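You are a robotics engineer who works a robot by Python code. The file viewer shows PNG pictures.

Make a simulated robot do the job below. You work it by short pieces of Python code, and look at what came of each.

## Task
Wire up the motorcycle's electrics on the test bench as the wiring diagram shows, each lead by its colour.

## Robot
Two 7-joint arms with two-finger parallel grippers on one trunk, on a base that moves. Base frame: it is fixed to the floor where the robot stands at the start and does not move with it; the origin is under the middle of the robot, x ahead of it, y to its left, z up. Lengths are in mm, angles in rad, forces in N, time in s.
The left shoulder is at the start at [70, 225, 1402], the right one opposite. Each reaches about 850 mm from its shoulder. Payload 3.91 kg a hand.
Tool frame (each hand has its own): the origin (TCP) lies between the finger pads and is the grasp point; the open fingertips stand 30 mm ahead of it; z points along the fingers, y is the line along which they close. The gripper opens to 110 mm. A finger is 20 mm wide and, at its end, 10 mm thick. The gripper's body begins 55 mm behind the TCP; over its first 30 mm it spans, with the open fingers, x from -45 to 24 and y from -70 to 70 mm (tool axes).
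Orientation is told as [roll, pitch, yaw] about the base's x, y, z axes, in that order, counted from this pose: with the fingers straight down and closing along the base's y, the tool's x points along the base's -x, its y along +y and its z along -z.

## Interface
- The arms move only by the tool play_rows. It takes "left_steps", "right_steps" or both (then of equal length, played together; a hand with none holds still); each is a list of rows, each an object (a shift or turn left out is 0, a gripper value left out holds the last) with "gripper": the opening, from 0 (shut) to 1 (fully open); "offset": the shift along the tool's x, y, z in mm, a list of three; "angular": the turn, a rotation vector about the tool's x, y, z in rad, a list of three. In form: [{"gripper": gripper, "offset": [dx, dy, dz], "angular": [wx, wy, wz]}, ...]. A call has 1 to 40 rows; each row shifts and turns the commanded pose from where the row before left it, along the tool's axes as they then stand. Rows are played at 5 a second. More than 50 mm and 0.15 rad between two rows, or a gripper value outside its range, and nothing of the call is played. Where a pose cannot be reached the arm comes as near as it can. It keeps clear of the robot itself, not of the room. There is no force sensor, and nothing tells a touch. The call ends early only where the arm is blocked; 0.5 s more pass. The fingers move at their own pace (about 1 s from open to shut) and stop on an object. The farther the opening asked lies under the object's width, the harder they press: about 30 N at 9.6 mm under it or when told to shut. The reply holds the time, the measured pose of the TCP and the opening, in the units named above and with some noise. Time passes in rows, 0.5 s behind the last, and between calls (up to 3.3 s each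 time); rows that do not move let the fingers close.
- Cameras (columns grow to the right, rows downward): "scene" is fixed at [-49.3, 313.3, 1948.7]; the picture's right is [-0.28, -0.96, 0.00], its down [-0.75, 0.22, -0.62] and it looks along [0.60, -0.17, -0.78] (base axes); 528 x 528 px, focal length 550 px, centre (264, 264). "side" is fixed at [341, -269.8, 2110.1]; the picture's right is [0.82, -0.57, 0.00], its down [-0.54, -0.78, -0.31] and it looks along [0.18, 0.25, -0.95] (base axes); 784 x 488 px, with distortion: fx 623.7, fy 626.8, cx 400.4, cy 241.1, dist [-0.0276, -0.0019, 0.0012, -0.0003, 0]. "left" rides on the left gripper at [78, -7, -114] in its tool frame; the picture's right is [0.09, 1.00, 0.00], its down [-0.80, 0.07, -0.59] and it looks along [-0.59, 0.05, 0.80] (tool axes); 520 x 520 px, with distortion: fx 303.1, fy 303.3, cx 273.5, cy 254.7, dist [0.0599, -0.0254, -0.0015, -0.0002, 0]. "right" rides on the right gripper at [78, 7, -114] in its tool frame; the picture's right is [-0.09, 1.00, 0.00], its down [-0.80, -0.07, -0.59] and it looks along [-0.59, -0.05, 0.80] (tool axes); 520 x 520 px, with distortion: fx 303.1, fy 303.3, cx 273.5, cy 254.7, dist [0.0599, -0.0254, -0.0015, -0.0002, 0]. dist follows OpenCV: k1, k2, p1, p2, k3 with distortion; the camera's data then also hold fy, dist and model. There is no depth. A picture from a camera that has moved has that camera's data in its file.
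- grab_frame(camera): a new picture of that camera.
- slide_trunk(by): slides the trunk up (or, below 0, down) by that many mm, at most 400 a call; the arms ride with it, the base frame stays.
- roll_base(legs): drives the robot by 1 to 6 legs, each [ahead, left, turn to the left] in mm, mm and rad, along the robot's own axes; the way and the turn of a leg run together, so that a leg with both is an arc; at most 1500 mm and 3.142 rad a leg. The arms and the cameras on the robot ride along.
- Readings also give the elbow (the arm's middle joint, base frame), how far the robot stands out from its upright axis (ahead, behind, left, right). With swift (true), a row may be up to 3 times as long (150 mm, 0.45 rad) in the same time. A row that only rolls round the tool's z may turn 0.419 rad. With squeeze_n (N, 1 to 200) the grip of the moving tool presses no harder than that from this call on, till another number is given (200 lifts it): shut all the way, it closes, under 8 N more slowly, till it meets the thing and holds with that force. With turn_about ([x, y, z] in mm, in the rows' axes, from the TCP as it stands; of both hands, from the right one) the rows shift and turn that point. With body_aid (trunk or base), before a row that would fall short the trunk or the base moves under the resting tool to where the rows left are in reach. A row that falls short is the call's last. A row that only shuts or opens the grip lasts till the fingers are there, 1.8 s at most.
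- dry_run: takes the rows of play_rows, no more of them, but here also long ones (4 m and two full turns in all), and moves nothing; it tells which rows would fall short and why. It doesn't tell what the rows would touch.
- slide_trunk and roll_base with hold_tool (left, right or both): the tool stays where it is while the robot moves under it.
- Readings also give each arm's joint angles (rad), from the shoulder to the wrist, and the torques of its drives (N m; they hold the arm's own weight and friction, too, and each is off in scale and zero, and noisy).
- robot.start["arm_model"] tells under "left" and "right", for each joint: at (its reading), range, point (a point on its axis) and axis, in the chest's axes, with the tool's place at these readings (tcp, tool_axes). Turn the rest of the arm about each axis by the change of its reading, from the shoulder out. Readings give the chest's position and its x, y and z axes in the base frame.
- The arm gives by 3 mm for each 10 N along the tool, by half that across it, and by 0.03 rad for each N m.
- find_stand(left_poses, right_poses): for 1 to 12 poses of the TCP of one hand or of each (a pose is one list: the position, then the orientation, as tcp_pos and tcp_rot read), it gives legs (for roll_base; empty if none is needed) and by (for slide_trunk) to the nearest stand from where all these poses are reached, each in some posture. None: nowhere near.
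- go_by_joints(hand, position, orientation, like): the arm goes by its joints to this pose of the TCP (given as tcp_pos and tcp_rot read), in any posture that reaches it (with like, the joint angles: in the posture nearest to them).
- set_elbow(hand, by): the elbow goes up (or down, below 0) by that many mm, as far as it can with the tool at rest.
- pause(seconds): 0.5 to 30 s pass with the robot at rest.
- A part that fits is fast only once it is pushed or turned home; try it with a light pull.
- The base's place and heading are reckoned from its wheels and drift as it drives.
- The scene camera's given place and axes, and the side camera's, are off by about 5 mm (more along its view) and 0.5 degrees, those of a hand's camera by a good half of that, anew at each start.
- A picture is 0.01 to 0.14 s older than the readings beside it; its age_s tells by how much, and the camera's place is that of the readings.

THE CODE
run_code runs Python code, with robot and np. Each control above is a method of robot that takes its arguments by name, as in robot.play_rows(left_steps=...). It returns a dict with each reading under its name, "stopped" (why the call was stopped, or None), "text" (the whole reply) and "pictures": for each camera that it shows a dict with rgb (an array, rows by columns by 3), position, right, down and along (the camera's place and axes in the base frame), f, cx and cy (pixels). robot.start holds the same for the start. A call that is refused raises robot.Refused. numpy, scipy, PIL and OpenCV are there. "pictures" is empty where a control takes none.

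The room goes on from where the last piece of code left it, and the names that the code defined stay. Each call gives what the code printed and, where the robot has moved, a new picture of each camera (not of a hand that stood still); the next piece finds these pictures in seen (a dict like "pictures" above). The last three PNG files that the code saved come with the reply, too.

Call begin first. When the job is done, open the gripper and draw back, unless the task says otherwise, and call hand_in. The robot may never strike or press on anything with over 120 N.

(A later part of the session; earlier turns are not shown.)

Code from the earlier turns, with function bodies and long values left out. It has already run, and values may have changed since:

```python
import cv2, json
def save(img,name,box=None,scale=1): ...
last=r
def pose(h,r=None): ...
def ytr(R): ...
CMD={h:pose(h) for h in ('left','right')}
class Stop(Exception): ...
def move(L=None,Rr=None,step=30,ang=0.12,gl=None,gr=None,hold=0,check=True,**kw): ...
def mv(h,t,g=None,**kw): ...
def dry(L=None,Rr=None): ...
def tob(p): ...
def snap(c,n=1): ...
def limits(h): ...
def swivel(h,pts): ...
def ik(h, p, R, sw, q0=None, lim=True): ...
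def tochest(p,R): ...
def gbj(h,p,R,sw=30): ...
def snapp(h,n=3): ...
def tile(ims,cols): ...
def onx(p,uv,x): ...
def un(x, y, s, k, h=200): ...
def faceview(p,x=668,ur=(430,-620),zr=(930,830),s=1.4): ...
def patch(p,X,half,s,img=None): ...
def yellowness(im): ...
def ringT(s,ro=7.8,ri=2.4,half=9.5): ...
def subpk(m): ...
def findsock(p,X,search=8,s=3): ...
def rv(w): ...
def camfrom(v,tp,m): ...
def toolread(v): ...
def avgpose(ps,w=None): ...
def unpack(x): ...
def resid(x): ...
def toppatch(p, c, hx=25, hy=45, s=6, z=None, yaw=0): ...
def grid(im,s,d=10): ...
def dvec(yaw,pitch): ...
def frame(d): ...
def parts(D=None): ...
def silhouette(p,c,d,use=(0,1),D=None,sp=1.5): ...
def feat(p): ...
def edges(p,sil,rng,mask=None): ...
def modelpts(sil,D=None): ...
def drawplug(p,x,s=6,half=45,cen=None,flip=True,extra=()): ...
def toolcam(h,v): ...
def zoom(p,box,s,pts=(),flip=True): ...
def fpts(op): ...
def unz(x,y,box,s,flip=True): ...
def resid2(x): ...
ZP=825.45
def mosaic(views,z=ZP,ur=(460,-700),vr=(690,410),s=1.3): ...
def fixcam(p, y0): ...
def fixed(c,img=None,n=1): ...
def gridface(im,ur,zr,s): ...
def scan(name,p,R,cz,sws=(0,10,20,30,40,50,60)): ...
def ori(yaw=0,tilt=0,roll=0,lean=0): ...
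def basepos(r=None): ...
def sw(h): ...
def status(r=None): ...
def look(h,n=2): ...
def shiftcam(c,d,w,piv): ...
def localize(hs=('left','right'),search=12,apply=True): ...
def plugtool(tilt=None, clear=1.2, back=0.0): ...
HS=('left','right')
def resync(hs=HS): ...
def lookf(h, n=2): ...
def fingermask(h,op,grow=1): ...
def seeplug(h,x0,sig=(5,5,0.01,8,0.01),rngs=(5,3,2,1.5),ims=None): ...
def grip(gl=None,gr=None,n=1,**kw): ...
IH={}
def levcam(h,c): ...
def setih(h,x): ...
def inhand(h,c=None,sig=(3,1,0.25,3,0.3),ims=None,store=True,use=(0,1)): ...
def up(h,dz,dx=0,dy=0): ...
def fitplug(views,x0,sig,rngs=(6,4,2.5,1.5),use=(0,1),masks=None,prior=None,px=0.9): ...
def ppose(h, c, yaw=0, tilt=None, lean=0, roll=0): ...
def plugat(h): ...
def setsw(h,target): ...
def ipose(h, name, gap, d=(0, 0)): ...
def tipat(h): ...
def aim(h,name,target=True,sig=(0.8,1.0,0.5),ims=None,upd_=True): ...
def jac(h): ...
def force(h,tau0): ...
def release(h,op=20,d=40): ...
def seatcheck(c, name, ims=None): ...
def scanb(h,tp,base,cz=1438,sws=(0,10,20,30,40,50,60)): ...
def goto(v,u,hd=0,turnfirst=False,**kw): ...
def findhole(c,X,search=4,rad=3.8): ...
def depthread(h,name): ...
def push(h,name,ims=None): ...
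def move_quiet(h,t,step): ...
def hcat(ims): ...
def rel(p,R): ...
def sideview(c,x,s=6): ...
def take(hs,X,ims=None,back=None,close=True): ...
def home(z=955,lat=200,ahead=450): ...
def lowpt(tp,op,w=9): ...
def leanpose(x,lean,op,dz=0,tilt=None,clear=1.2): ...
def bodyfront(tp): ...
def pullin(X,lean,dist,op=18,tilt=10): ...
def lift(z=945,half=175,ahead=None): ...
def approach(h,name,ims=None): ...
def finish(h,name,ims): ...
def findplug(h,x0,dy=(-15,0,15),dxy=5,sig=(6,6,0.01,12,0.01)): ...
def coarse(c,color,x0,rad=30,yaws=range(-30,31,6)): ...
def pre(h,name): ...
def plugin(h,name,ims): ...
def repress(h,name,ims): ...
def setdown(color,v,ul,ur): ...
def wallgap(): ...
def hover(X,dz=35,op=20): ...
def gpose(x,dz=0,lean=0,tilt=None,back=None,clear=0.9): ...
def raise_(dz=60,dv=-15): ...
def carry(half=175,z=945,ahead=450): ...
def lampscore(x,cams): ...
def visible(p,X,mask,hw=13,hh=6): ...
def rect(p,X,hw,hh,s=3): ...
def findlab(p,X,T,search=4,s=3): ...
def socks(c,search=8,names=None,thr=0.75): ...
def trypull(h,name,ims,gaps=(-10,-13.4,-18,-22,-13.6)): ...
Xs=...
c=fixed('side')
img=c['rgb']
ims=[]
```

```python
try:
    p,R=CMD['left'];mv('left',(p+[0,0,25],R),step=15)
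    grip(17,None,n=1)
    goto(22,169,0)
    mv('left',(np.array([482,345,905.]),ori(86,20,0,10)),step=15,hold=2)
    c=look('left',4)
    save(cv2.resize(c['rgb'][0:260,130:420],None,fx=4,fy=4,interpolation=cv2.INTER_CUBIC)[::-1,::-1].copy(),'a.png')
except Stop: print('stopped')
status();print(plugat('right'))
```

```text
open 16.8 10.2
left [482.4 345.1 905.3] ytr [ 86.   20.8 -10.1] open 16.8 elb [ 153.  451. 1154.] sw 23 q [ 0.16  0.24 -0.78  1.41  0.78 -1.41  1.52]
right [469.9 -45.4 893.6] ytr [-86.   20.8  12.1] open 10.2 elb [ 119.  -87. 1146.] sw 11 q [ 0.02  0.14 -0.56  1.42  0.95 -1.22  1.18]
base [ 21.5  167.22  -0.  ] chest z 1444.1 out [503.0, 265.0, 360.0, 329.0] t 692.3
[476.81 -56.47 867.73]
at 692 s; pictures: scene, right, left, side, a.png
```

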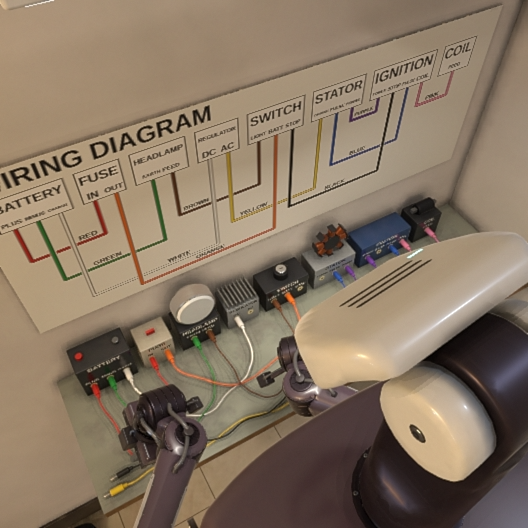

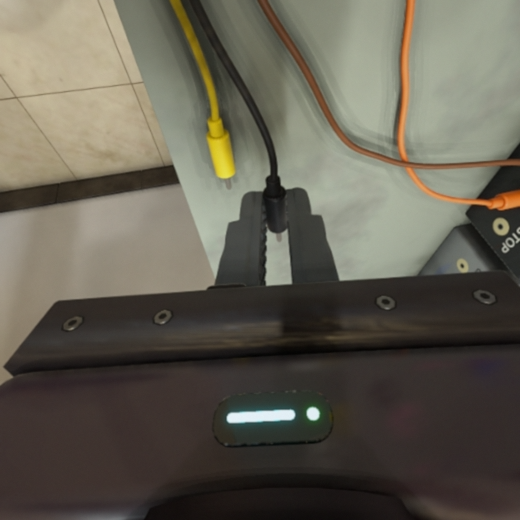

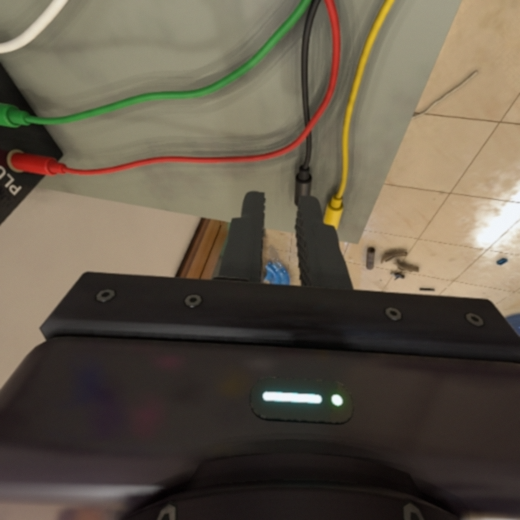

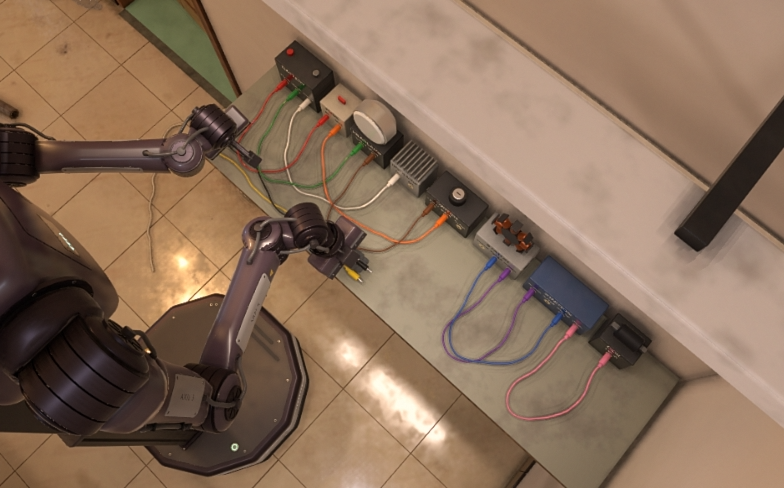

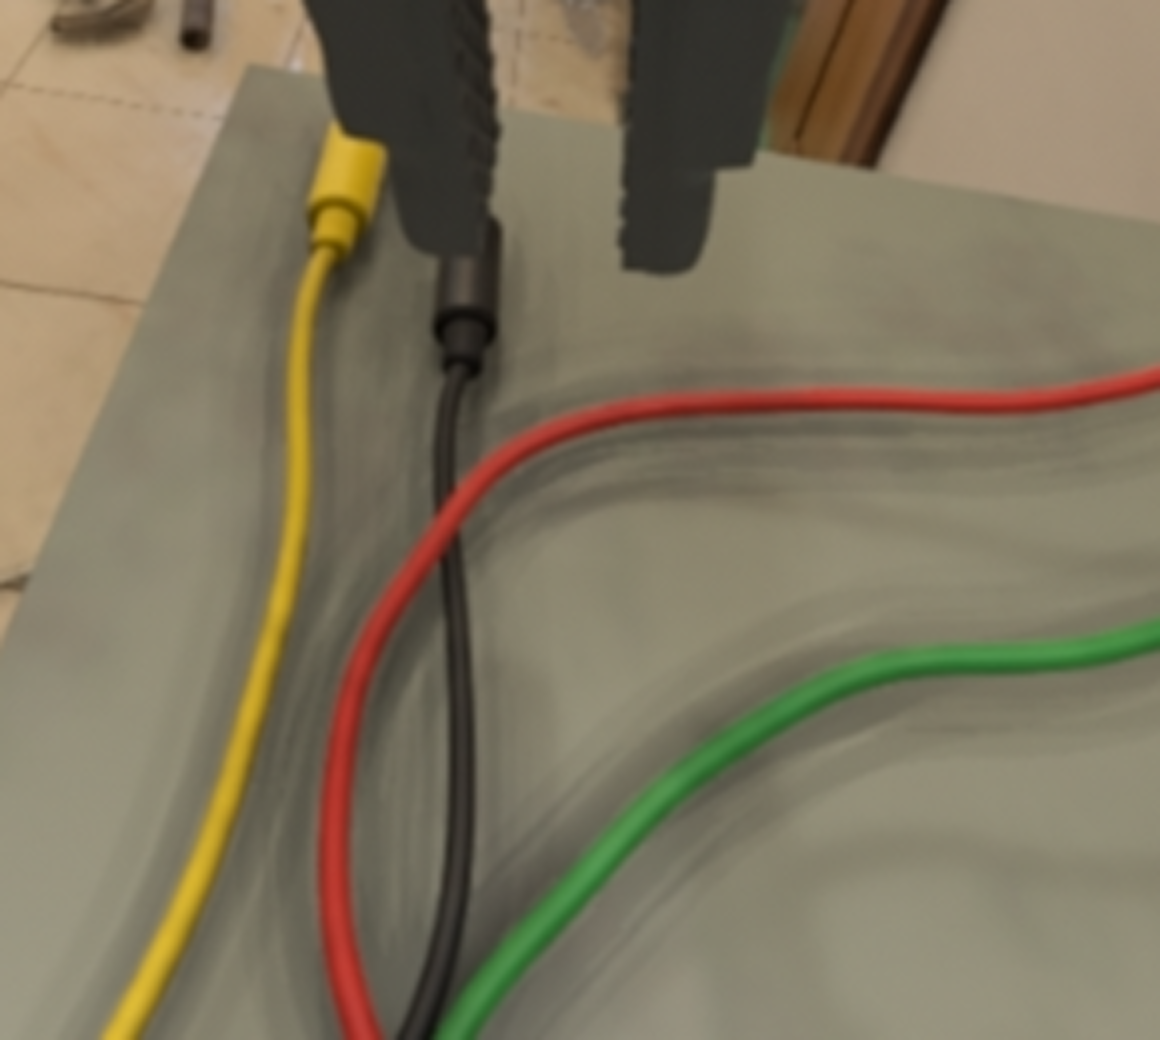

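```python
try:
    mv('left',(np.array([470,268,895.]),ori(70,20,0,8)),step=15,hold=2)
    c=look('left',5)
    save(cv2.resize(c['rgb'][0:220,160:400],None,fx=5,fy=5,interpolation=cv2.INTER_CUBIC)[::-1,::-1].copy(),'a.png')
except Stop: print('stopped')
status();print(plugat('right'))
```

```text
left [469.8 268.2 894.9] ytr [69.8 22.8 -7.5] open 16.8 elb [ 172.  429. 1153.] sw 23 q [ 0.23  0.17 -0.99  1.33  0.74 -1.4   1.47]
right [469.9 -45.6 893.5] ytr [-86.   20.8  12.1] open 10.2 elb [ 119.  -87. 1146.] sw 11 q [ 0.02  0.14 -0.56  1.42  0.95 -1.22  1.18]
base [ 21.5  167.22  -0.  ] chest z 1444.1 out [492.0, 265.0, 338.0, 329.0] t 694.2
[476.81 -56.47 867.73]
at 694 s; pictures: scene, left, side, a.png
```

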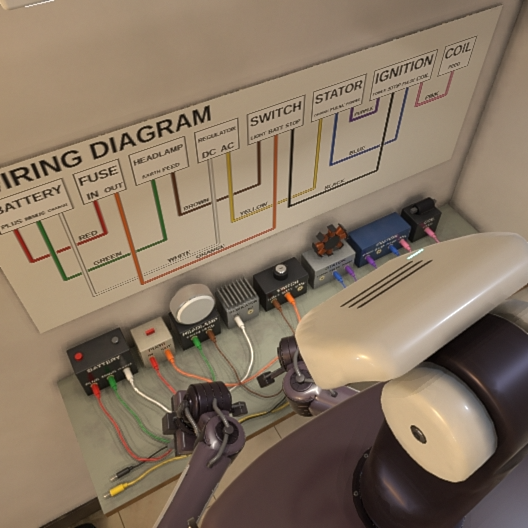

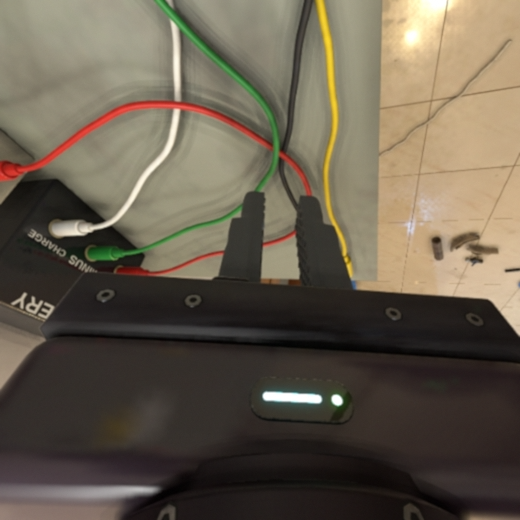

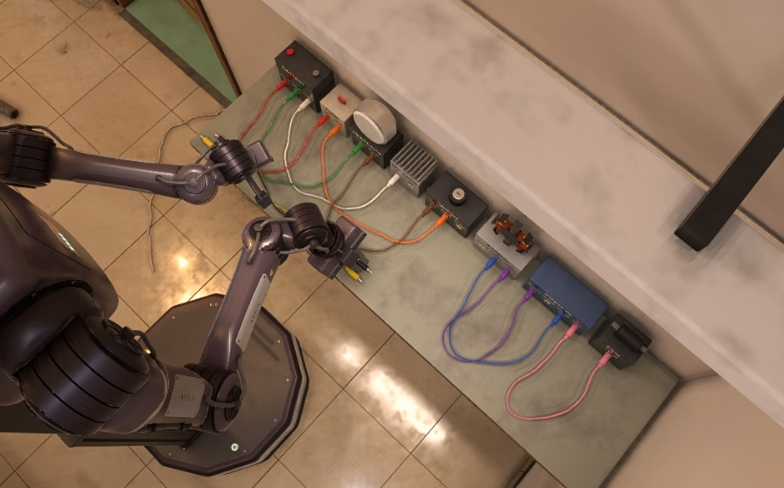

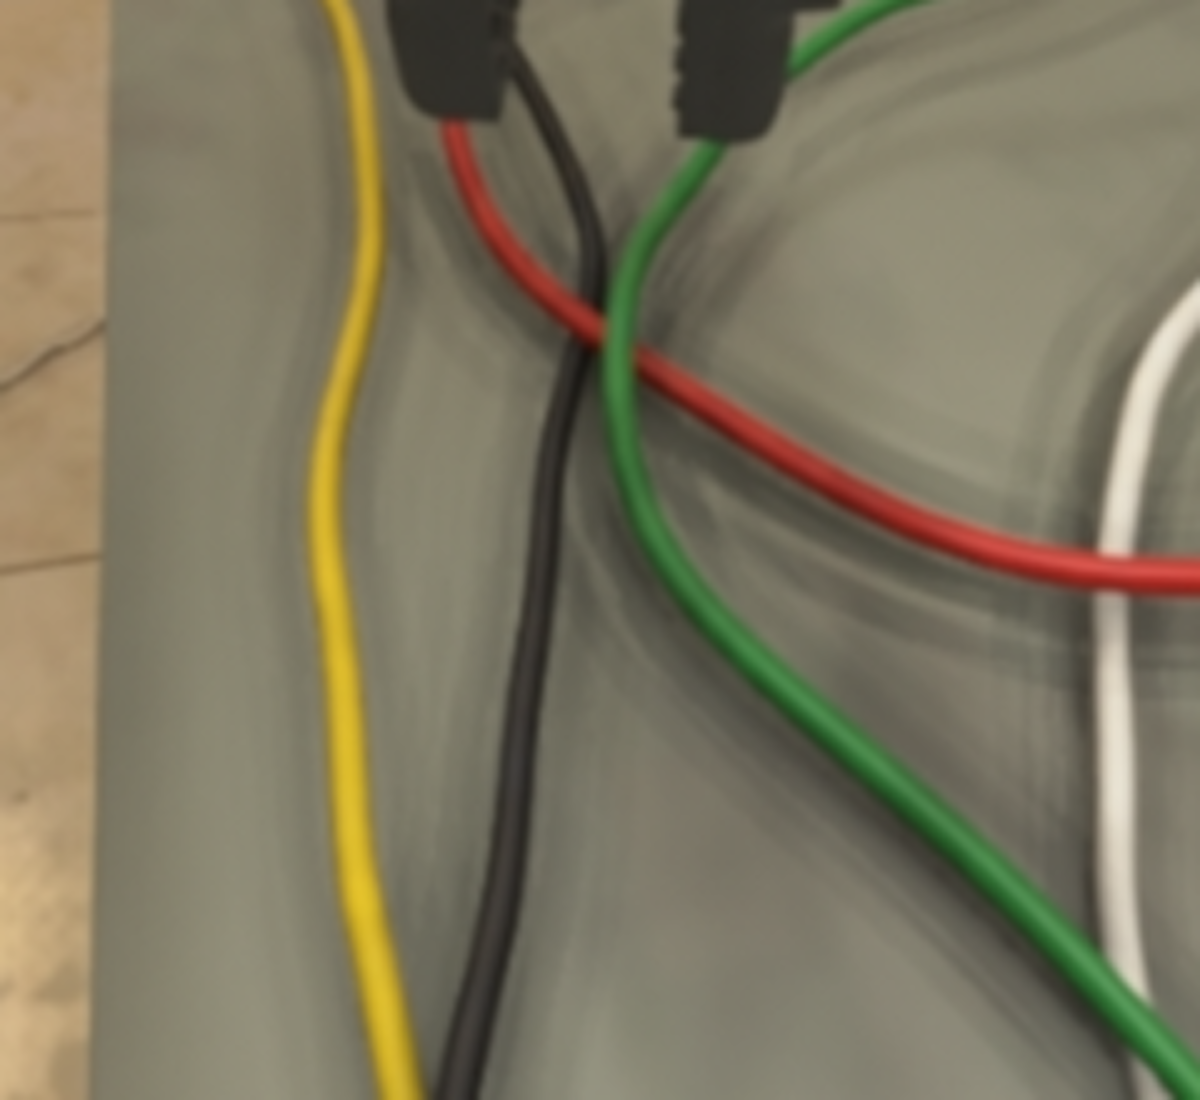

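```python
ims=[]
try:
    xl=np.array([481,392,ZP,90,0.])
    move(L=[gpose(xl,50,10),gpose(xl,30,8)],Rr=[ppose('right',[485,-55,860],-90,lean=8),ppose('right',[487,-56,845],-90,lean=4)],step=12,hold=2)
    xl,im=findplug('left',xl);ims.append(im)
    mv('right',ppose('right',[488,-56,833],-90),step=8,hold=2);lookf('right')
    mv('right',ppose('right',[488,-56,ZP+0.1],-90),step=3,hold=2)
    print('right read',pose('right')[0],'cmd',CMD['right'][0])
    grip(None,17,n=3)
    xr=np.array([488,-56,ZP,-90,0.])
    mv('right',gpose(xr,15),step=8);mv('right',gpose(xr,30,8),step=12,hold=2)
    xr=seeplug('right',xr,ims=ims)
except Stop: print('stopped')
status()
save(hcat(ims),'a.png')
```

```text
left found [480.65 389.23 825.45  92.23  -0.  ] score 0.130 res 0.14 n 71
right read [486.34 -43.98 853.8 ] cmd [488.4  -44.88 852.07]
open 16.8 17.3
right plug [488.72 -58.56 825.45 -73.77  -0.  ] res 0.12 n 69 moved [ 0.72 -2.56 16.23]
left [476.  380.9 882.4] ytr [90.1 20.  -8.1] open 16.8 elb [ 138.  442. 1153.] sw 18 q [ 0.1   0.2  -0.61  1.35  0.73 -1.35  1.48]
right [482.3 -45.1 882.9] ytr [-90.   20.1   8.1] open 17.3 elb [ 143.  -66. 1149.] sw 8 q [ 0.11  0.08 -0.51  1.28  0.94 -1.26  1.19]
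base [ 21.5  167.22  -0.  ] chest z 1444.1 out [509.0, 265.0, 347.0, 311.0] t 703.6
at 704 s; pictures: scene, right, left, side, a.png
```

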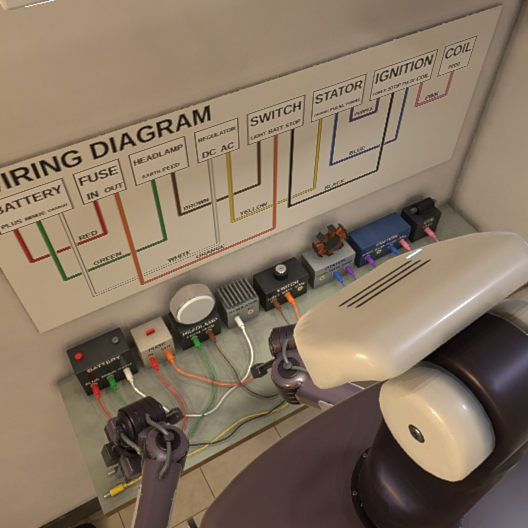

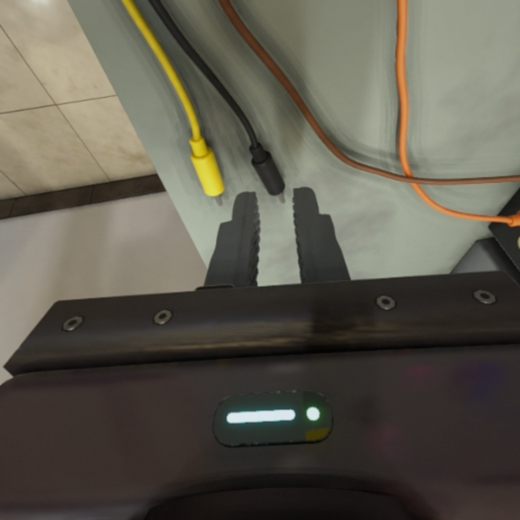

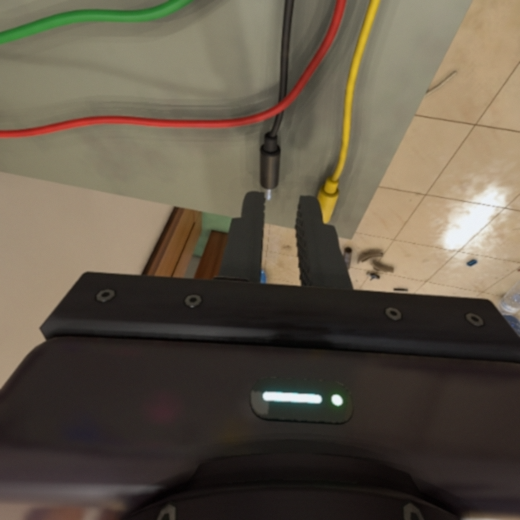

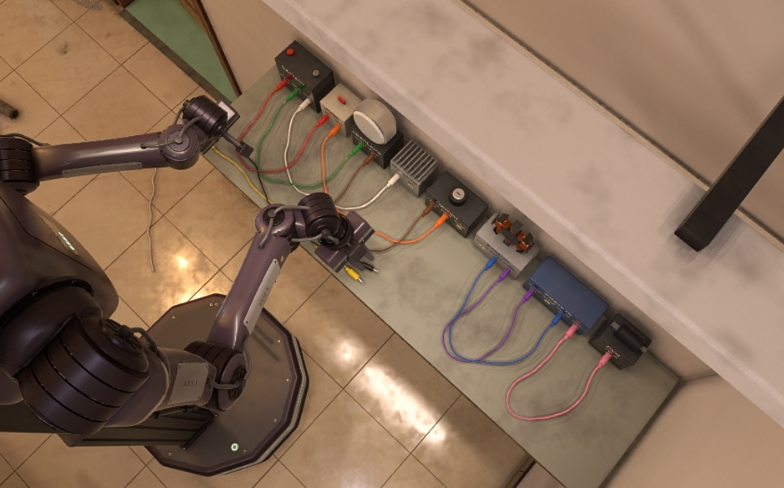

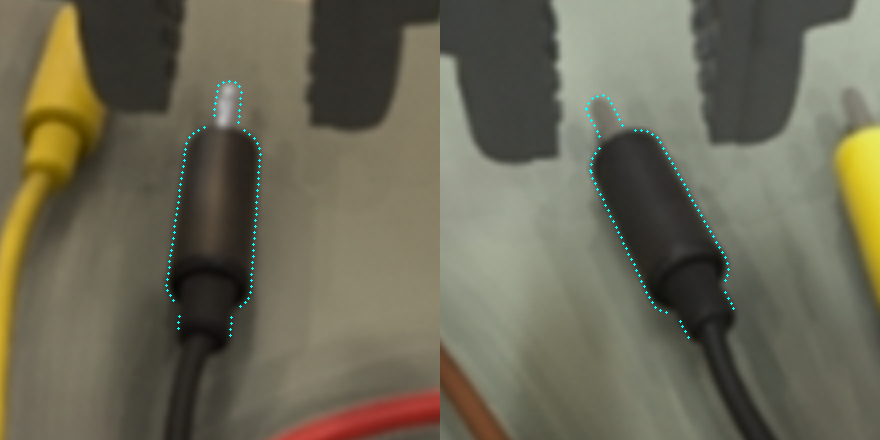

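```python
ims=[]
try:
    Xs={'left':xl,'right':xr}
    def mm(dz,step,clear=0.9): move(L=gpose(Xs['left'],dz,clear=clear),Rr=gpose(Xs['right'],dz,clear=clear),step=step,hold=2)
    move(L=gpose(Xs['left'],25,6),Rr=gpose(Xs['right'],25,6),step=8,hold=1)
    mm(8,8)
    for h in HS: Xs[h]=seeplug(h,Xs[h],rngs=(4,2.5,1.5))
    mm(2,4)
    for h in HS: Xs[h]=seeplug(h,Xs[h],rngs=(3,2,1.5))
    tau={h:np.array(last[h+'_joint torques']) for h in HS}
    for dz in (0,-1.3):
        mm(dz,2)
        for h in HS:
            c=look(h,4);xx,e,n=fitplug([levcam(h,c)],np.array([10.3,0,-26.6,0,0]),(3,2,1.5,2,0.01),rngs=(3,2,1.5),masks=[fingermask(h,last[h+'_opening'])])
            print(dz,h,'read-cmd',c['tp'][0]-CMD[h][0],'F',force(h,tau[h]).round(1),'plug in hand, z free',xx,'res %.2f'%e)
            if dz<0: ims.append(drawplug(levcam(h,c),xx,6,40))
except Stop: print('stopped')
status()
save(hcat(ims),'a.png')
```

```text
left plug [480.69 385.99 825.45  93.12  -0.  ] res 0.20 n 28 moved [ 0.04 -3.23  0.89]
right plug [489.47 -58.05 825.45 -73.94  -0.  ] res 0.33 n 75 moved [ 0.75  0.51 -0.17]
off left [ 3.69 -1.18  8.91] 0.01823475685352749
time_s: 707.7
left_tcp_pos: [349.1, 502.1, 862.9]
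left_tcp_rot: [-0.019, -0.346, 1.937]
left_opening: 17.2
left_joint angles: [0.213, 0.093, -0.552, 1.124, 0.679, -1.398, 1.482]
left_joint torques: [1.42, -2.9, -0.75, 2.35, -0.74, -0.8, -0.32]
left_elbow: [41.1, 447.3, 1153.9]
right_tcp_pos: [476.6, 100.1, 853.1]
right_tcp_rot: [-0.002, -0.349, -0.989]
right_opening: 17.3
right_joint angles: [0.143, 0.072, -0.471, 1.161, 0.726, -1.243, 1.054]
right_joint torques: [9.72, -1.94, 0.03, 7.59, 0.39, 0.2, 0.09]
right_elbow: [163.1, -18.3, 1151.2]
left joints allow a turn about the tool's z of: [6.283, -1.222]
right joints allow a turn about the tool's z of: [1.047, -6.283]
trunk travel left (down, up): [-939.0, 1.0]
robot x, y, heading: [-31.2, 165.7, 0.299]
stands out: [520.0, 265.0, 315.0, 308.0]
chest position: [-28.7, 169.6, 1442.5]
chest axes: [[0.9545, 0.2981, -0.0011], [-0.2981, 0.9545, 0.0005], [0.0012, -0.0001, 1.0]]
stopped
left [484.9 374.7 862.9] ytr [93.2 19.8 -1. ] open 17.2 elb [ 175.  414. 1154.] sw 13 q [ 0.21  0.09 -0.55  1.12  0.68 -1.4   1.48]
right [486.5 -47.1 853.1] ytr [-74.1  20.   -0.1] open 17.3 elb [ 152.  -66. 1151.] sw 8 q [ 0.14  0.07 -0.47  1.16  0.73 -1.24  1.05]
base [ 21.5  167.22  -0.  ] chest z 1442.5 out [520.0, 265.0, 315.0, 308.0] t 707.7
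Traceback (most recent call last):
  File "code109", line 19, in <module>
    save(hcat(ims),'a.png')
         ~~~~^^^^^
  File "code43", line 39, in hcat
    H=max(i.shape[0] for i in ims);return np.hstack([np.pad(i,((0,H-i.shape[0]),(0,0),(0,0))) for i in ims])
ValueError: max() iterable argument is empty
at 708 s; pictures: scene, right, left, side
```

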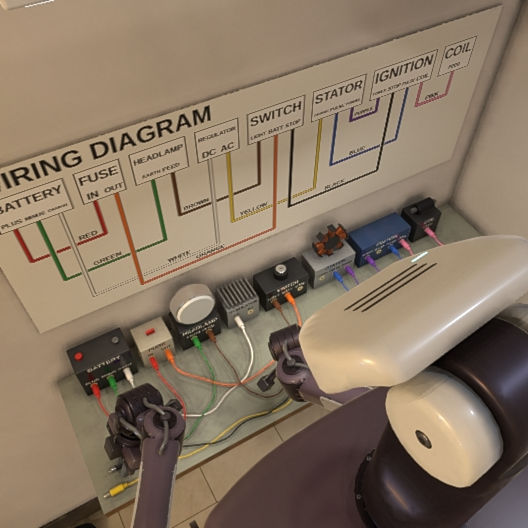

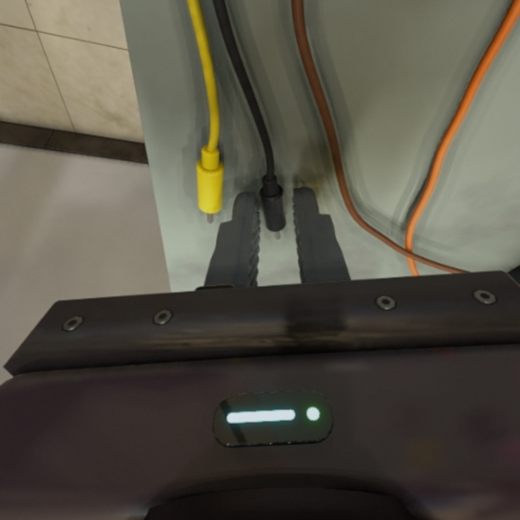

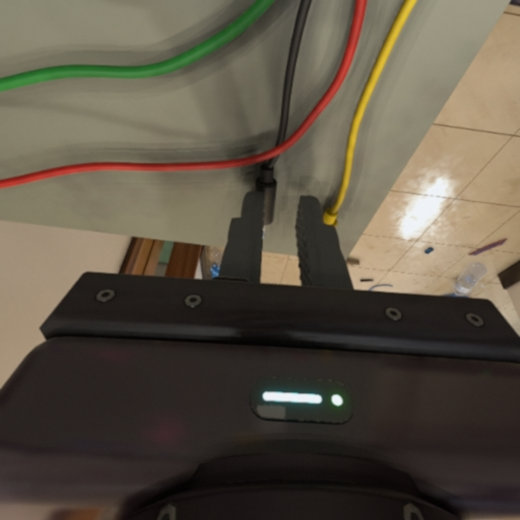

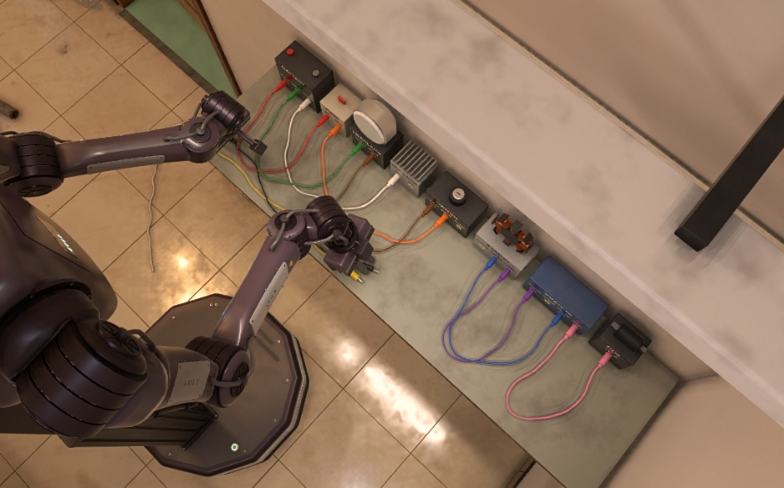

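```python
ims=[]
try:
    p,R=CMD['left'];mv('left',(p+[0,0,12],R),step=6,hold=1)
    xl=np.array([489,388,ZP,92,0.])
    mv('left',gpose(xl,22,0),step=6,hold=3)
    xl,im=findplug('left',xl);ims.append(im)
    xr=seeplug('right',Xs['right'],rngs=(4,2.5,1.5),ims=ims)
except Stop: print('stopped')
status()
save(hcat(ims),'a.png')
```

```text
off left [ -2.75   0.51 -11.7 ] 0.020956852590834223
time_s: 708.6
left_tcp_pos: [345.8, 502.3, 863.4]
left_tcp_rot: [0.003, -0.344, 1.927]
left_opening: 16.9
left_joint angles: [0.204, 0.105, -0.56, 1.15, 0.688, -1.428, 1.471]
left_joint torques: [11.05, -1.61, 1.18, 8.62, 0.42, 0.01, -0.21]
left_elbow: [37.4, 448.5, 1157.3]
right_tcp_pos: [478.0, 100.3, 854.3]
right_tcp_rot: [-0.002, -0.349, -0.989]
right_opening: 17.3
right_joint angles: [0.14, 0.075, -0.475, 1.169, 0.731, -1.246, 1.052]
right_joint torques: [8.98, -1.04, 0.42, 7.64, 0.25, 0.27, 0.06]
right_elbow: [163.3, -19.9, 1148.3]
left joints allow a turn about the tool's z of: [6.283, -1.396]
trunk travel left (down, up): [-939.0, 1.0]
robot x, y, heading: [-31.2, 165.7, 0.299]
stands out: [519.0, 265.0, 320.0, 309.0]
chest position: [-25.7, 170.5, 1443.2]
chest axes: [[0.9546, 0.298, -0.0031], [-0.298, 0.9546, 0.0], [0.003, 0.001, 1.0]]
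stopped
left [481.8 375.8 863.4] ytr [93.1 19.7  0.2] open 16.9 elb [ 171.  417. 1157.] sw 13 q [ 0.2   0.1  -0.56  1.15  0.69 -1.43  1.47]
right [487.9 -47.3 854.3] ytr [-74.1  20.   -0.1] open 17.3 elb [ 152.  -68. 1148.] sw 9 q [ 0.14  0.07 -0.47  1.17  0.73 -1.25  1.05]
base [ 21.5  167.22  -0.  ] chest z 1443.2 out [519.0, 265.0, 320.0, 309.0] t 708.6
Traceback (most recent call last):
  File "code110", line 10, in <module>
    save(hcat(ims),'a.png')
         ~~~~^^^^^
  File "code43", line 39, in hcat
    H=max(i.shape[0] for i in ims);return np.hstack([np.pad(i,((0,H-i.shape[0]),(0,0),(0,0))) for i in ims])
ValueError: max() iterable argument is empty
at 709 s; pictures: scene, left, side
```

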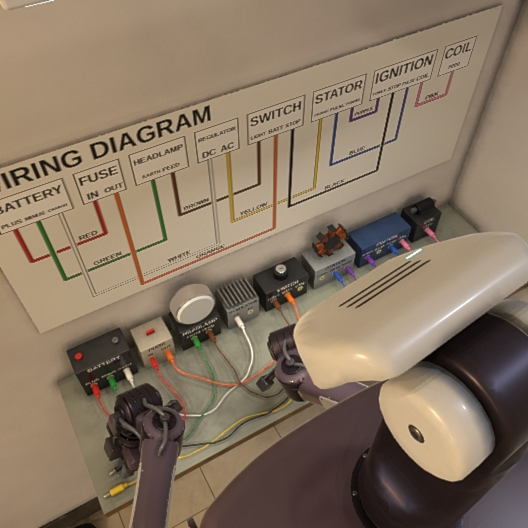

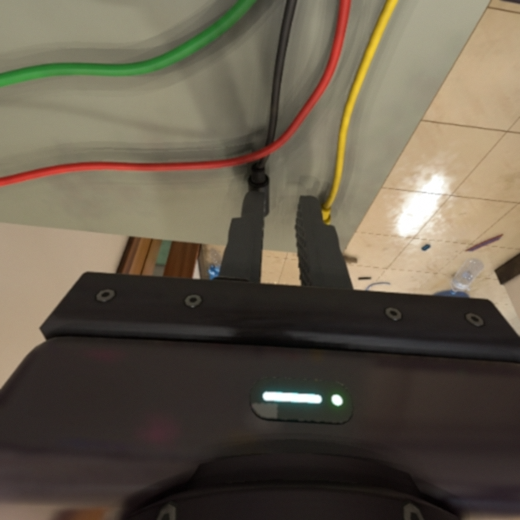

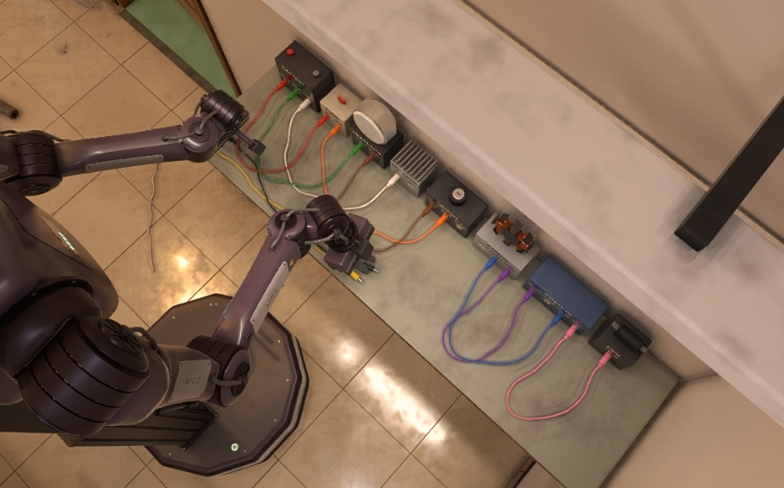

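```python
ims=[]
try:
    p,R=CMD['left'];mv('left',(p+[0,0,14],R),step=6,hold=3)
    resync();status()
    xl=np.array([492,388,ZP,92,0.])
    mv('left',gpose(xl,24,0),step=6,hold=3)
    xl,im=findplug('left',xl);ims.append(im)
    xr=seeplug('right',Xs['right'],rngs=(4,2.5,1.5),ims=ims)
except Stop: print('stopped')
status()
if ims: save(hcat(ims),'a.png')
```

```text
left [482.1 375.5 878.4] ytr [93.1 19.7  0.2] open 16.9 elb [ 167.  426. 1155.] sw 16 q [ 0.2   0.13 -0.59  1.21  0.71 -1.48  1.46]
right [488.1 -47.3 853.9] ytr [-74.1  20.   -0.1] open 17.3 elb [ 152.  -67. 1150.] sw 8 q [ 0.14  0.07 -0.47  1.17  0.73 -1.24  1.05]
base [ 21.5  167.22  -0.  ] chest z 1443.4 out [519.0, 265.0, 329.0, 308.0] t 709.9
left found [493.39 387.79 825.45  97.04  -0.  ] score 0.131 res 0.25 n 70
right plug [489.59 -59.76 825.45 -72.62  -0.  ] res 0.50 n 72 moved [ 0.12 -1.71  1.32]
left [492.3 377.  876.4] ytr [92.  20.2  0.1] open 16.9 elb [ 181.  419. 1159.] sw 15 q [ 0.23  0.12 -0.58  1.16  0.69 -1.46  1.46]
right [487.8 -47.5 854.2] ytr [-74.1  20.   -0.1] open 17.3 elb [ 153.  -69. 1150.] sw 9 q [ 0.14  0.07 -0.47  1.17  0.73 -1.24  1.05]
base [ 21.5  167.22  -0.  ] chest z 1443.4 out [527.0, 265.0, 324.0, 309.0] t 711.1
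at 711 s; pictures: scene, left, side, a.png
```

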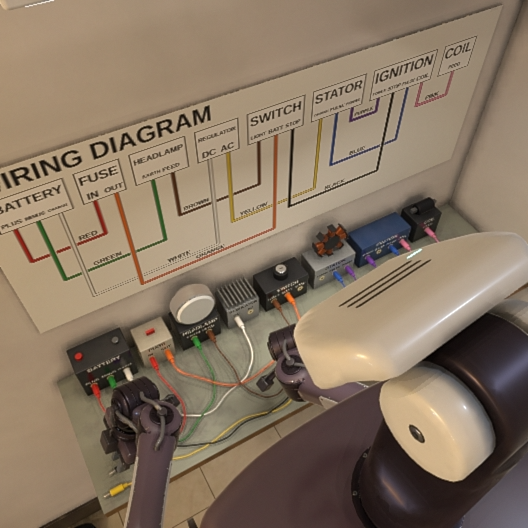

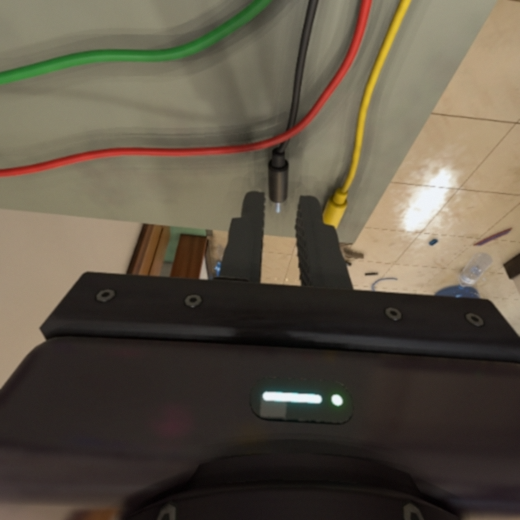

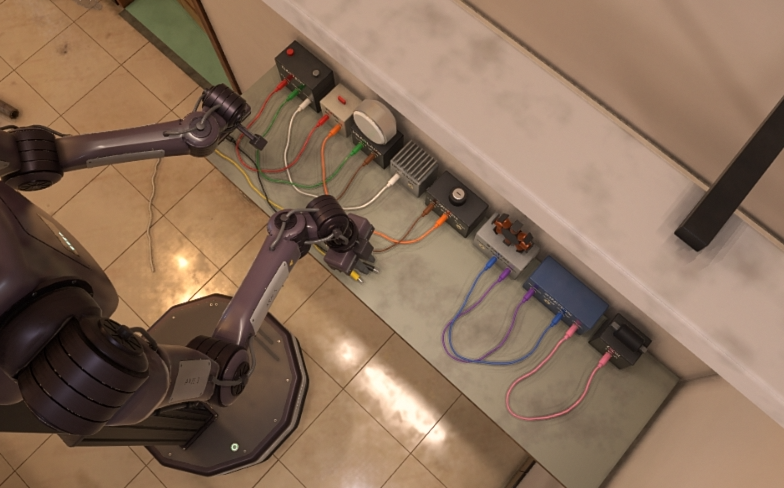

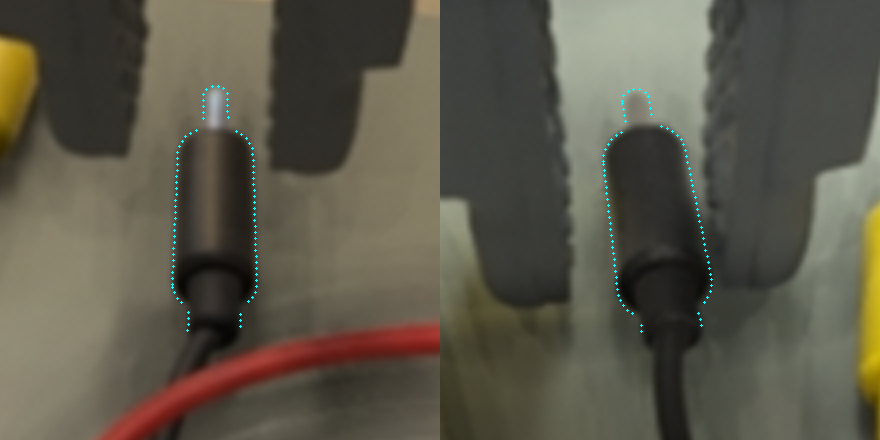

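```python
ims=[]
def seeok(h,x,rngs):
    c=lookf(h);xx,e,n=fitplug([c],x,(5,5,0.01,8,0.01),rngs=rngs,masks=[fingermask(h,last[h+'_opening'])])
    print(h,'plug',xx,'res %.2f n %d'%(e,n),'moved',(xx-x)[[0,1,3]])
    if n<52 or e>0.7: ims.append(drawplug(c,xx,4,55));raise Stop()
    return xx
try:
    Xs={'left':xl,'right':xr}
    mv('left',gpose(Xs['left'],13),step=6,hold=3);Xs['left']=seeok('left',Xs['left'],(4,2.5,1.5))
    mv('left',gpose(Xs['left'],8),step=4,hold=2);Xs['left']=seeok('left',Xs['left'],(4,2.5,1.5))
    mm(2,3)
    for h in HS: Xs[h]=seeok(h,Xs[h],(3,2,1.5))
    tau={h:np.array(last[h+'_joint torques']) for h in HS}
    for dz in (0,-1.3):
        mm(dz,2)
        for h in HS:
            c=look(h,4);xx,e,n=fitplug([levcam(h,c)],np.array([10.3,0,-26.6,0,0]),(3,2,1.5,2,0.01),rngs=(3,2,1.5),masks=[fingermask(h,last[h+'_opening'])])
            print(dz,h,'read-cmd',c['tp'][0]-CMD[h][0],'F',force(h,tau[h]).round(1),'plug in hand, z free',xx,'res %.2f'%e)
            if dz<0: ims.append(drawplug(levcam(h,c),xx,6,40))
except Stop: print('stopped')
status()
if ims: save(hcat(ims),'a.png')
```

```text
left plug [493.62 387.87 825.45  96.97  -0.  ] res 0.31 n 69 moved [ 0.22  0.08 -0.07]
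left plug [492.8  387.19 825.45  97.    -0.  ] res 0.33 n 68 moved [-0.82 -0.68  0.02]
left plug [493.06 387.6  825.45  96.94  -0.  ] res 0.36 n 68 moved [ 0.26  0.41 -0.05]
right plug [489.59 -59.21 825.45 -72.79  -0.  ] res 0.38 n 74 moved [ 0.    0.55 -0.16]
0 left read-cmd [-0.07 -0.29  0.36] F [-0.3  0.5 -0.1] plug in hand, z free [ 12.83  -0.34 -28.66   0.09  -0.  ] res 0.18
0 right read-cmd [-0.79  0.97 -0.67] F [-0.4  0.1  0.3] plug in hand, z free [ 13.25  -0.32 -28.1   -0.01  -0.  ] res 0.17
-1.3 left read-cmd [-0.11 -0.12  1.25] F [ 1.   1.3 -2.6] plug in hand, z free [ 12.84  -0.4  -28.39   0.07  -0.  ] res 0.16
-1.3 right read-cmd [-0.75  0.87  0.54] F [ 1.5 -1.3 -1.4] plug in hand, z free [ 13.18  -0.31 -28.04  -0.03  -0.  ] res 0.17
left [494.1 376.8 851.8] ytr [96.9 19.8 -0.1] open 16.9 elb [ 187.  405. 1161.] sw 10 q [ 0.26  0.06 -0.51  1.02  0.64 -1.38  1.55]
right [485.3 -47.9 851.2] ytr [-72.5  19.9   0.3] open 17.4 elb [ 146.  -68. 1150.] sw 8 q [ 0.12  0.08 -0.46  1.18  0.71 -1.22  1.04]
base [ 21.5  167.22  -0.  ] chest z 1444.3 out [534.0, 265.0, 305.0, 309.0] t 716.3
at 716 s; pictures: scene, left, side, a.png
```

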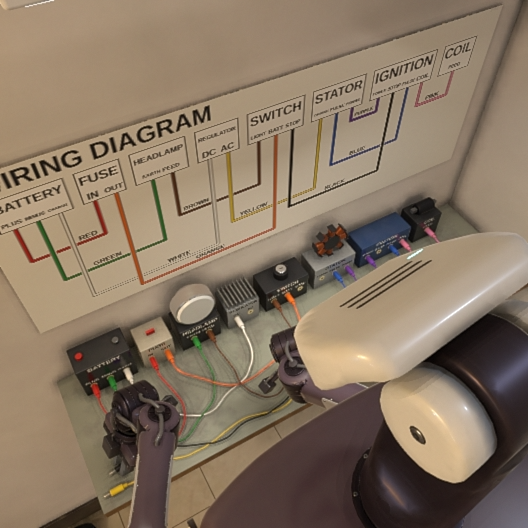

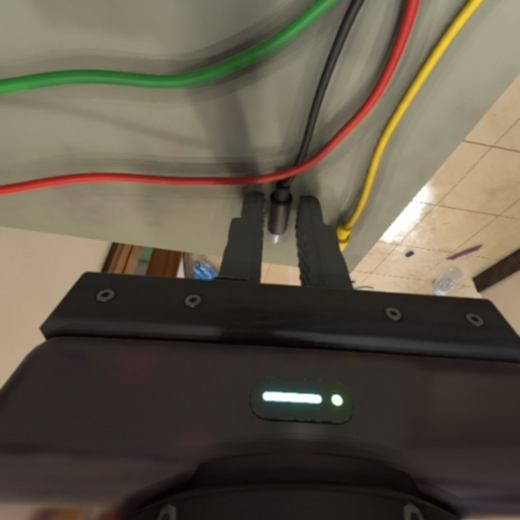

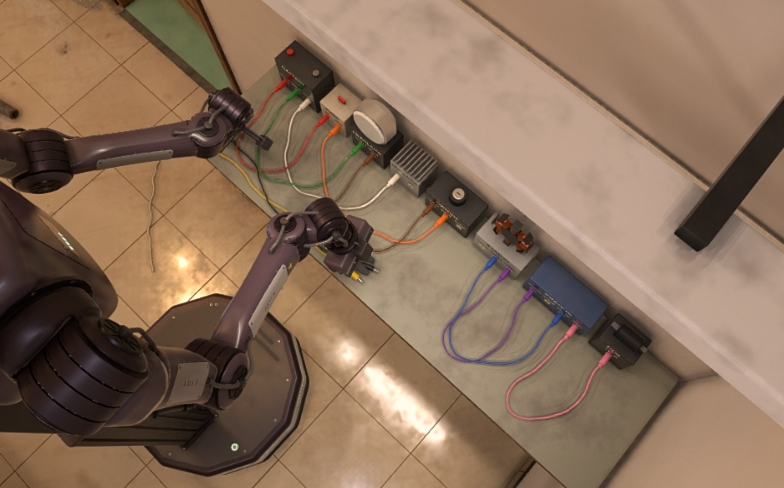

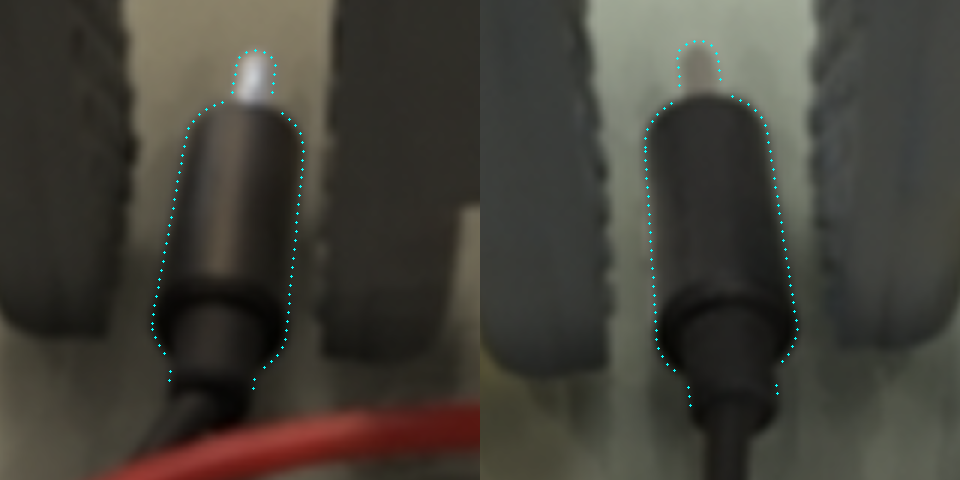

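```python
ims=[]
try:
    mm(-0.5,2)
    for h in HS:
        IH[h]=np.array([11.0,0,-26.5,0,0])
    grip(0,0,n=3)
    for h in HS: inhand(h,sig=(1.5,0.5,0.15,0.5,0.2),ims=ims)
    a,b=plugat('left'),plugat('right')
    for dz in (4,10):
        move(L=(CMD['left'][0]+[0,-0.5,4 if dz==4 else 6],None),Rr=(CMD['right'][0]+[0,0.5,4 if dz==4 else 6],None),step=2,hold=2)
        print(dz,last['left_opening'],last['right_opening'])
        if min(last['left_opening'],last['right_opening'])<9: raise Stop()
    for h in HS: inhand(h,sig=(1.5,0.5,0.15,0.5,0.2),ims=ims,store=False)
except Stop: print('stopped')
status()
if ims: save(hcat(ims),'a.png')
```

```text
open 10.5 10.5
left inhand [ 10.61   0.04 -26.53  -0.    -0.02] res 0.51 n 44 chg [-0.39  0.04 -0.03 -0.   -0.02]
right inhand [ 11.17   0.1  -26.53   0.35  -0.04] res 0.51 n 67 chg [ 0.17  0.1  -0.03  0.35 -0.04]
4 10.5 10.5
10 10.5 10.5
left inhand [ 10.66   0.11 -26.55  -0.01  -0.04] res 0.58 n 49 chg [ 0.05  0.07 -0.02 -0.   -0.02]
right inhand [ 11.13   0.12 -26.56   0.58  -0.06] res 0.57 n 65 chg [-0.04  0.02 -0.03  0.23 -0.03]
left [495.7 375.9 860.8] ytr [96.9 19.9  0.1] open 10.5 elb [ 187.  409. 1155.] sw 12 q [ 0.26  0.07 -0.53  1.06  0.66 -1.42  1.54]
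right [484.5 -47.7 861.5] ytr [-72.5  19.9   0.2] open 10.5 elb [ 146.  -75. 1148.] sw 10 q [ 0.12  0.1  -0.48  1.22  0.74 -1.26  1.03]
base [ 21.5  167.22  -0.  ] chest z 1443.8 out [535.0, 265.0, 310.0, 315.0] t 720.6
at 721 s; pictures: scene, right, left, side, a.png
```

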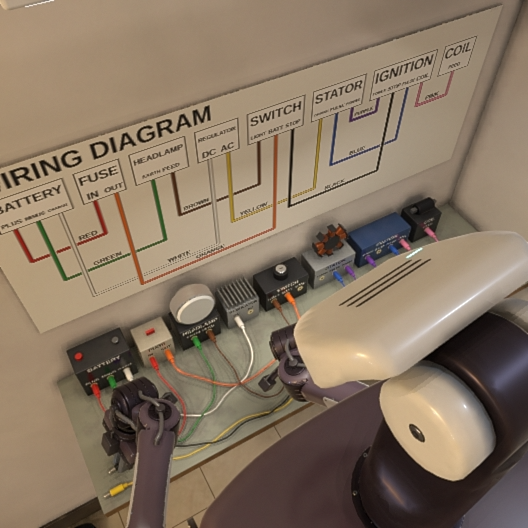

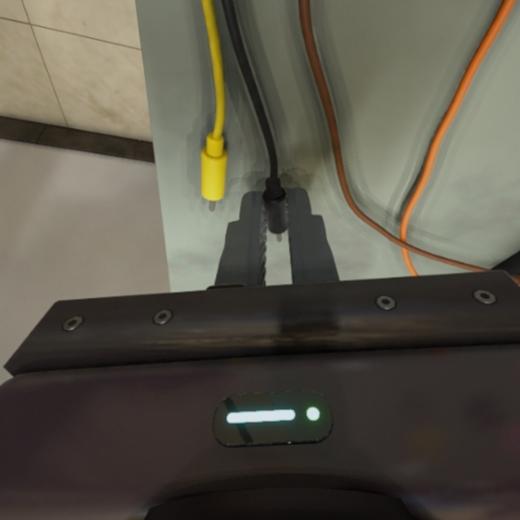

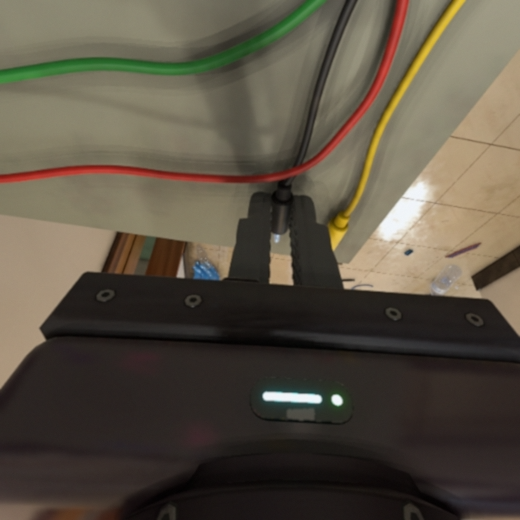

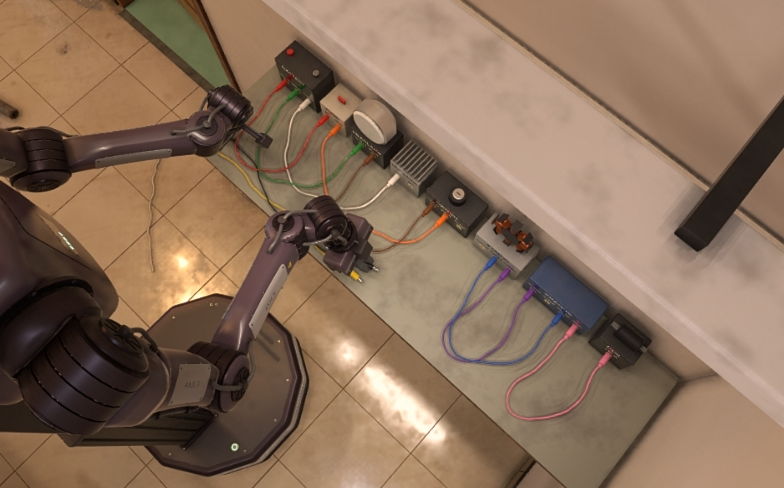

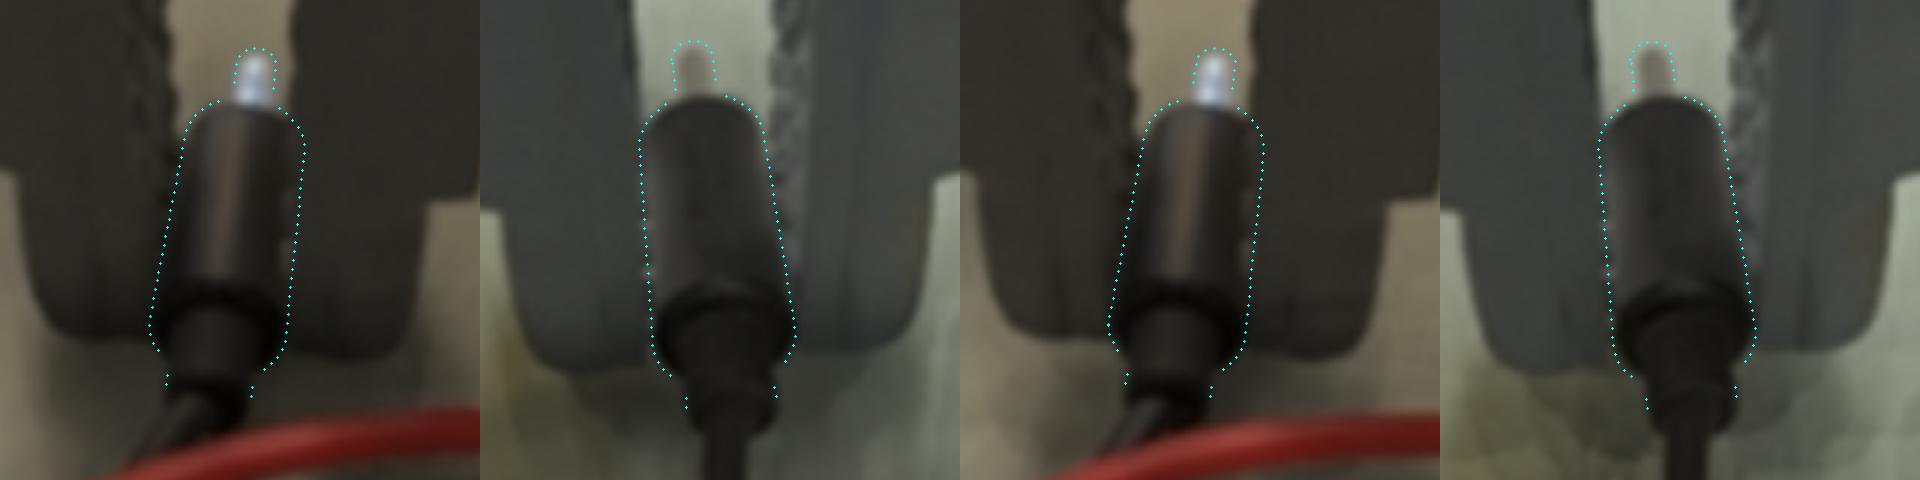

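```python
ims=[]
def held():
    print('open',last['left_opening'],last['right_opening'])
    if min(last['left_opening'],last['right_opening'])<9: raise Stop()
try:
    a,b=plugat('left'),plugat('right');print(a,b)
    move(L=ppose('left',a+[-10,-2,10],94,lean=3),Rr=ppose('right',b+[-5,1,12],-74,lean=3),step=4,hold=1);held()
    move(L=ppose('left',a+[-28,-3,18],88,lean=8),Rr=ppose('right',b+[-18,2,22],-77,lean=8),step=5,hold=1);held()
    bb=basepos();goto(bb[0]-45,bb[1],0);held()
    for h in HS: inhand(h,sig=(1.5,0.5,0.15,0.5,0.2),ims=ims,store=False)
except Stop: print('stopped')
status();print(plugat('left'),plugat('right'))
save(mosaic([fixed('side')]),'a.png')
```

```text
[492.96 387.03 834.96] [489.98 -59.13 834.96]
open 10.5 10.5
open 10.5 10.5
open 10.5 10.5
left inhand [ 10.55   0.15 -26.55   0.09  -0.04] res 0.65 n 60 chg [-0.06  0.11 -0.02  0.09 -0.02]
right inhand [ 11.64   0.3  -26.53   0.82  -0.06] res 0.49 n 71 chg [ 0.46  0.2   0.    0.46 -0.02]
left [411.3 375.1 880.2] ytr [88.4 20.  -8. ] open 10.5 elb [  82.  449. 1150.] sw 19 q [ 0.07  0.22 -0.65  1.39  0.74 -1.35  1.49]
right [416.1 -43.7 885.3] ytr [-76.7  21.8   7.8] open 10.5 elb [  68.  -96. 1146.] sw 13 q [ 0.01  0.16 -0.56  1.41  0.85 -1.23  1.11]
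base [-22.11 168.23   0.  ] chest z 1443.5 out [485.0, 265.0, 355.0, 336.0] t 724.7
[414.9  386.29 854.13] [422.72 -55.26 859.19]
at 725 s; pictures: scene, right, left, side, a.png
```

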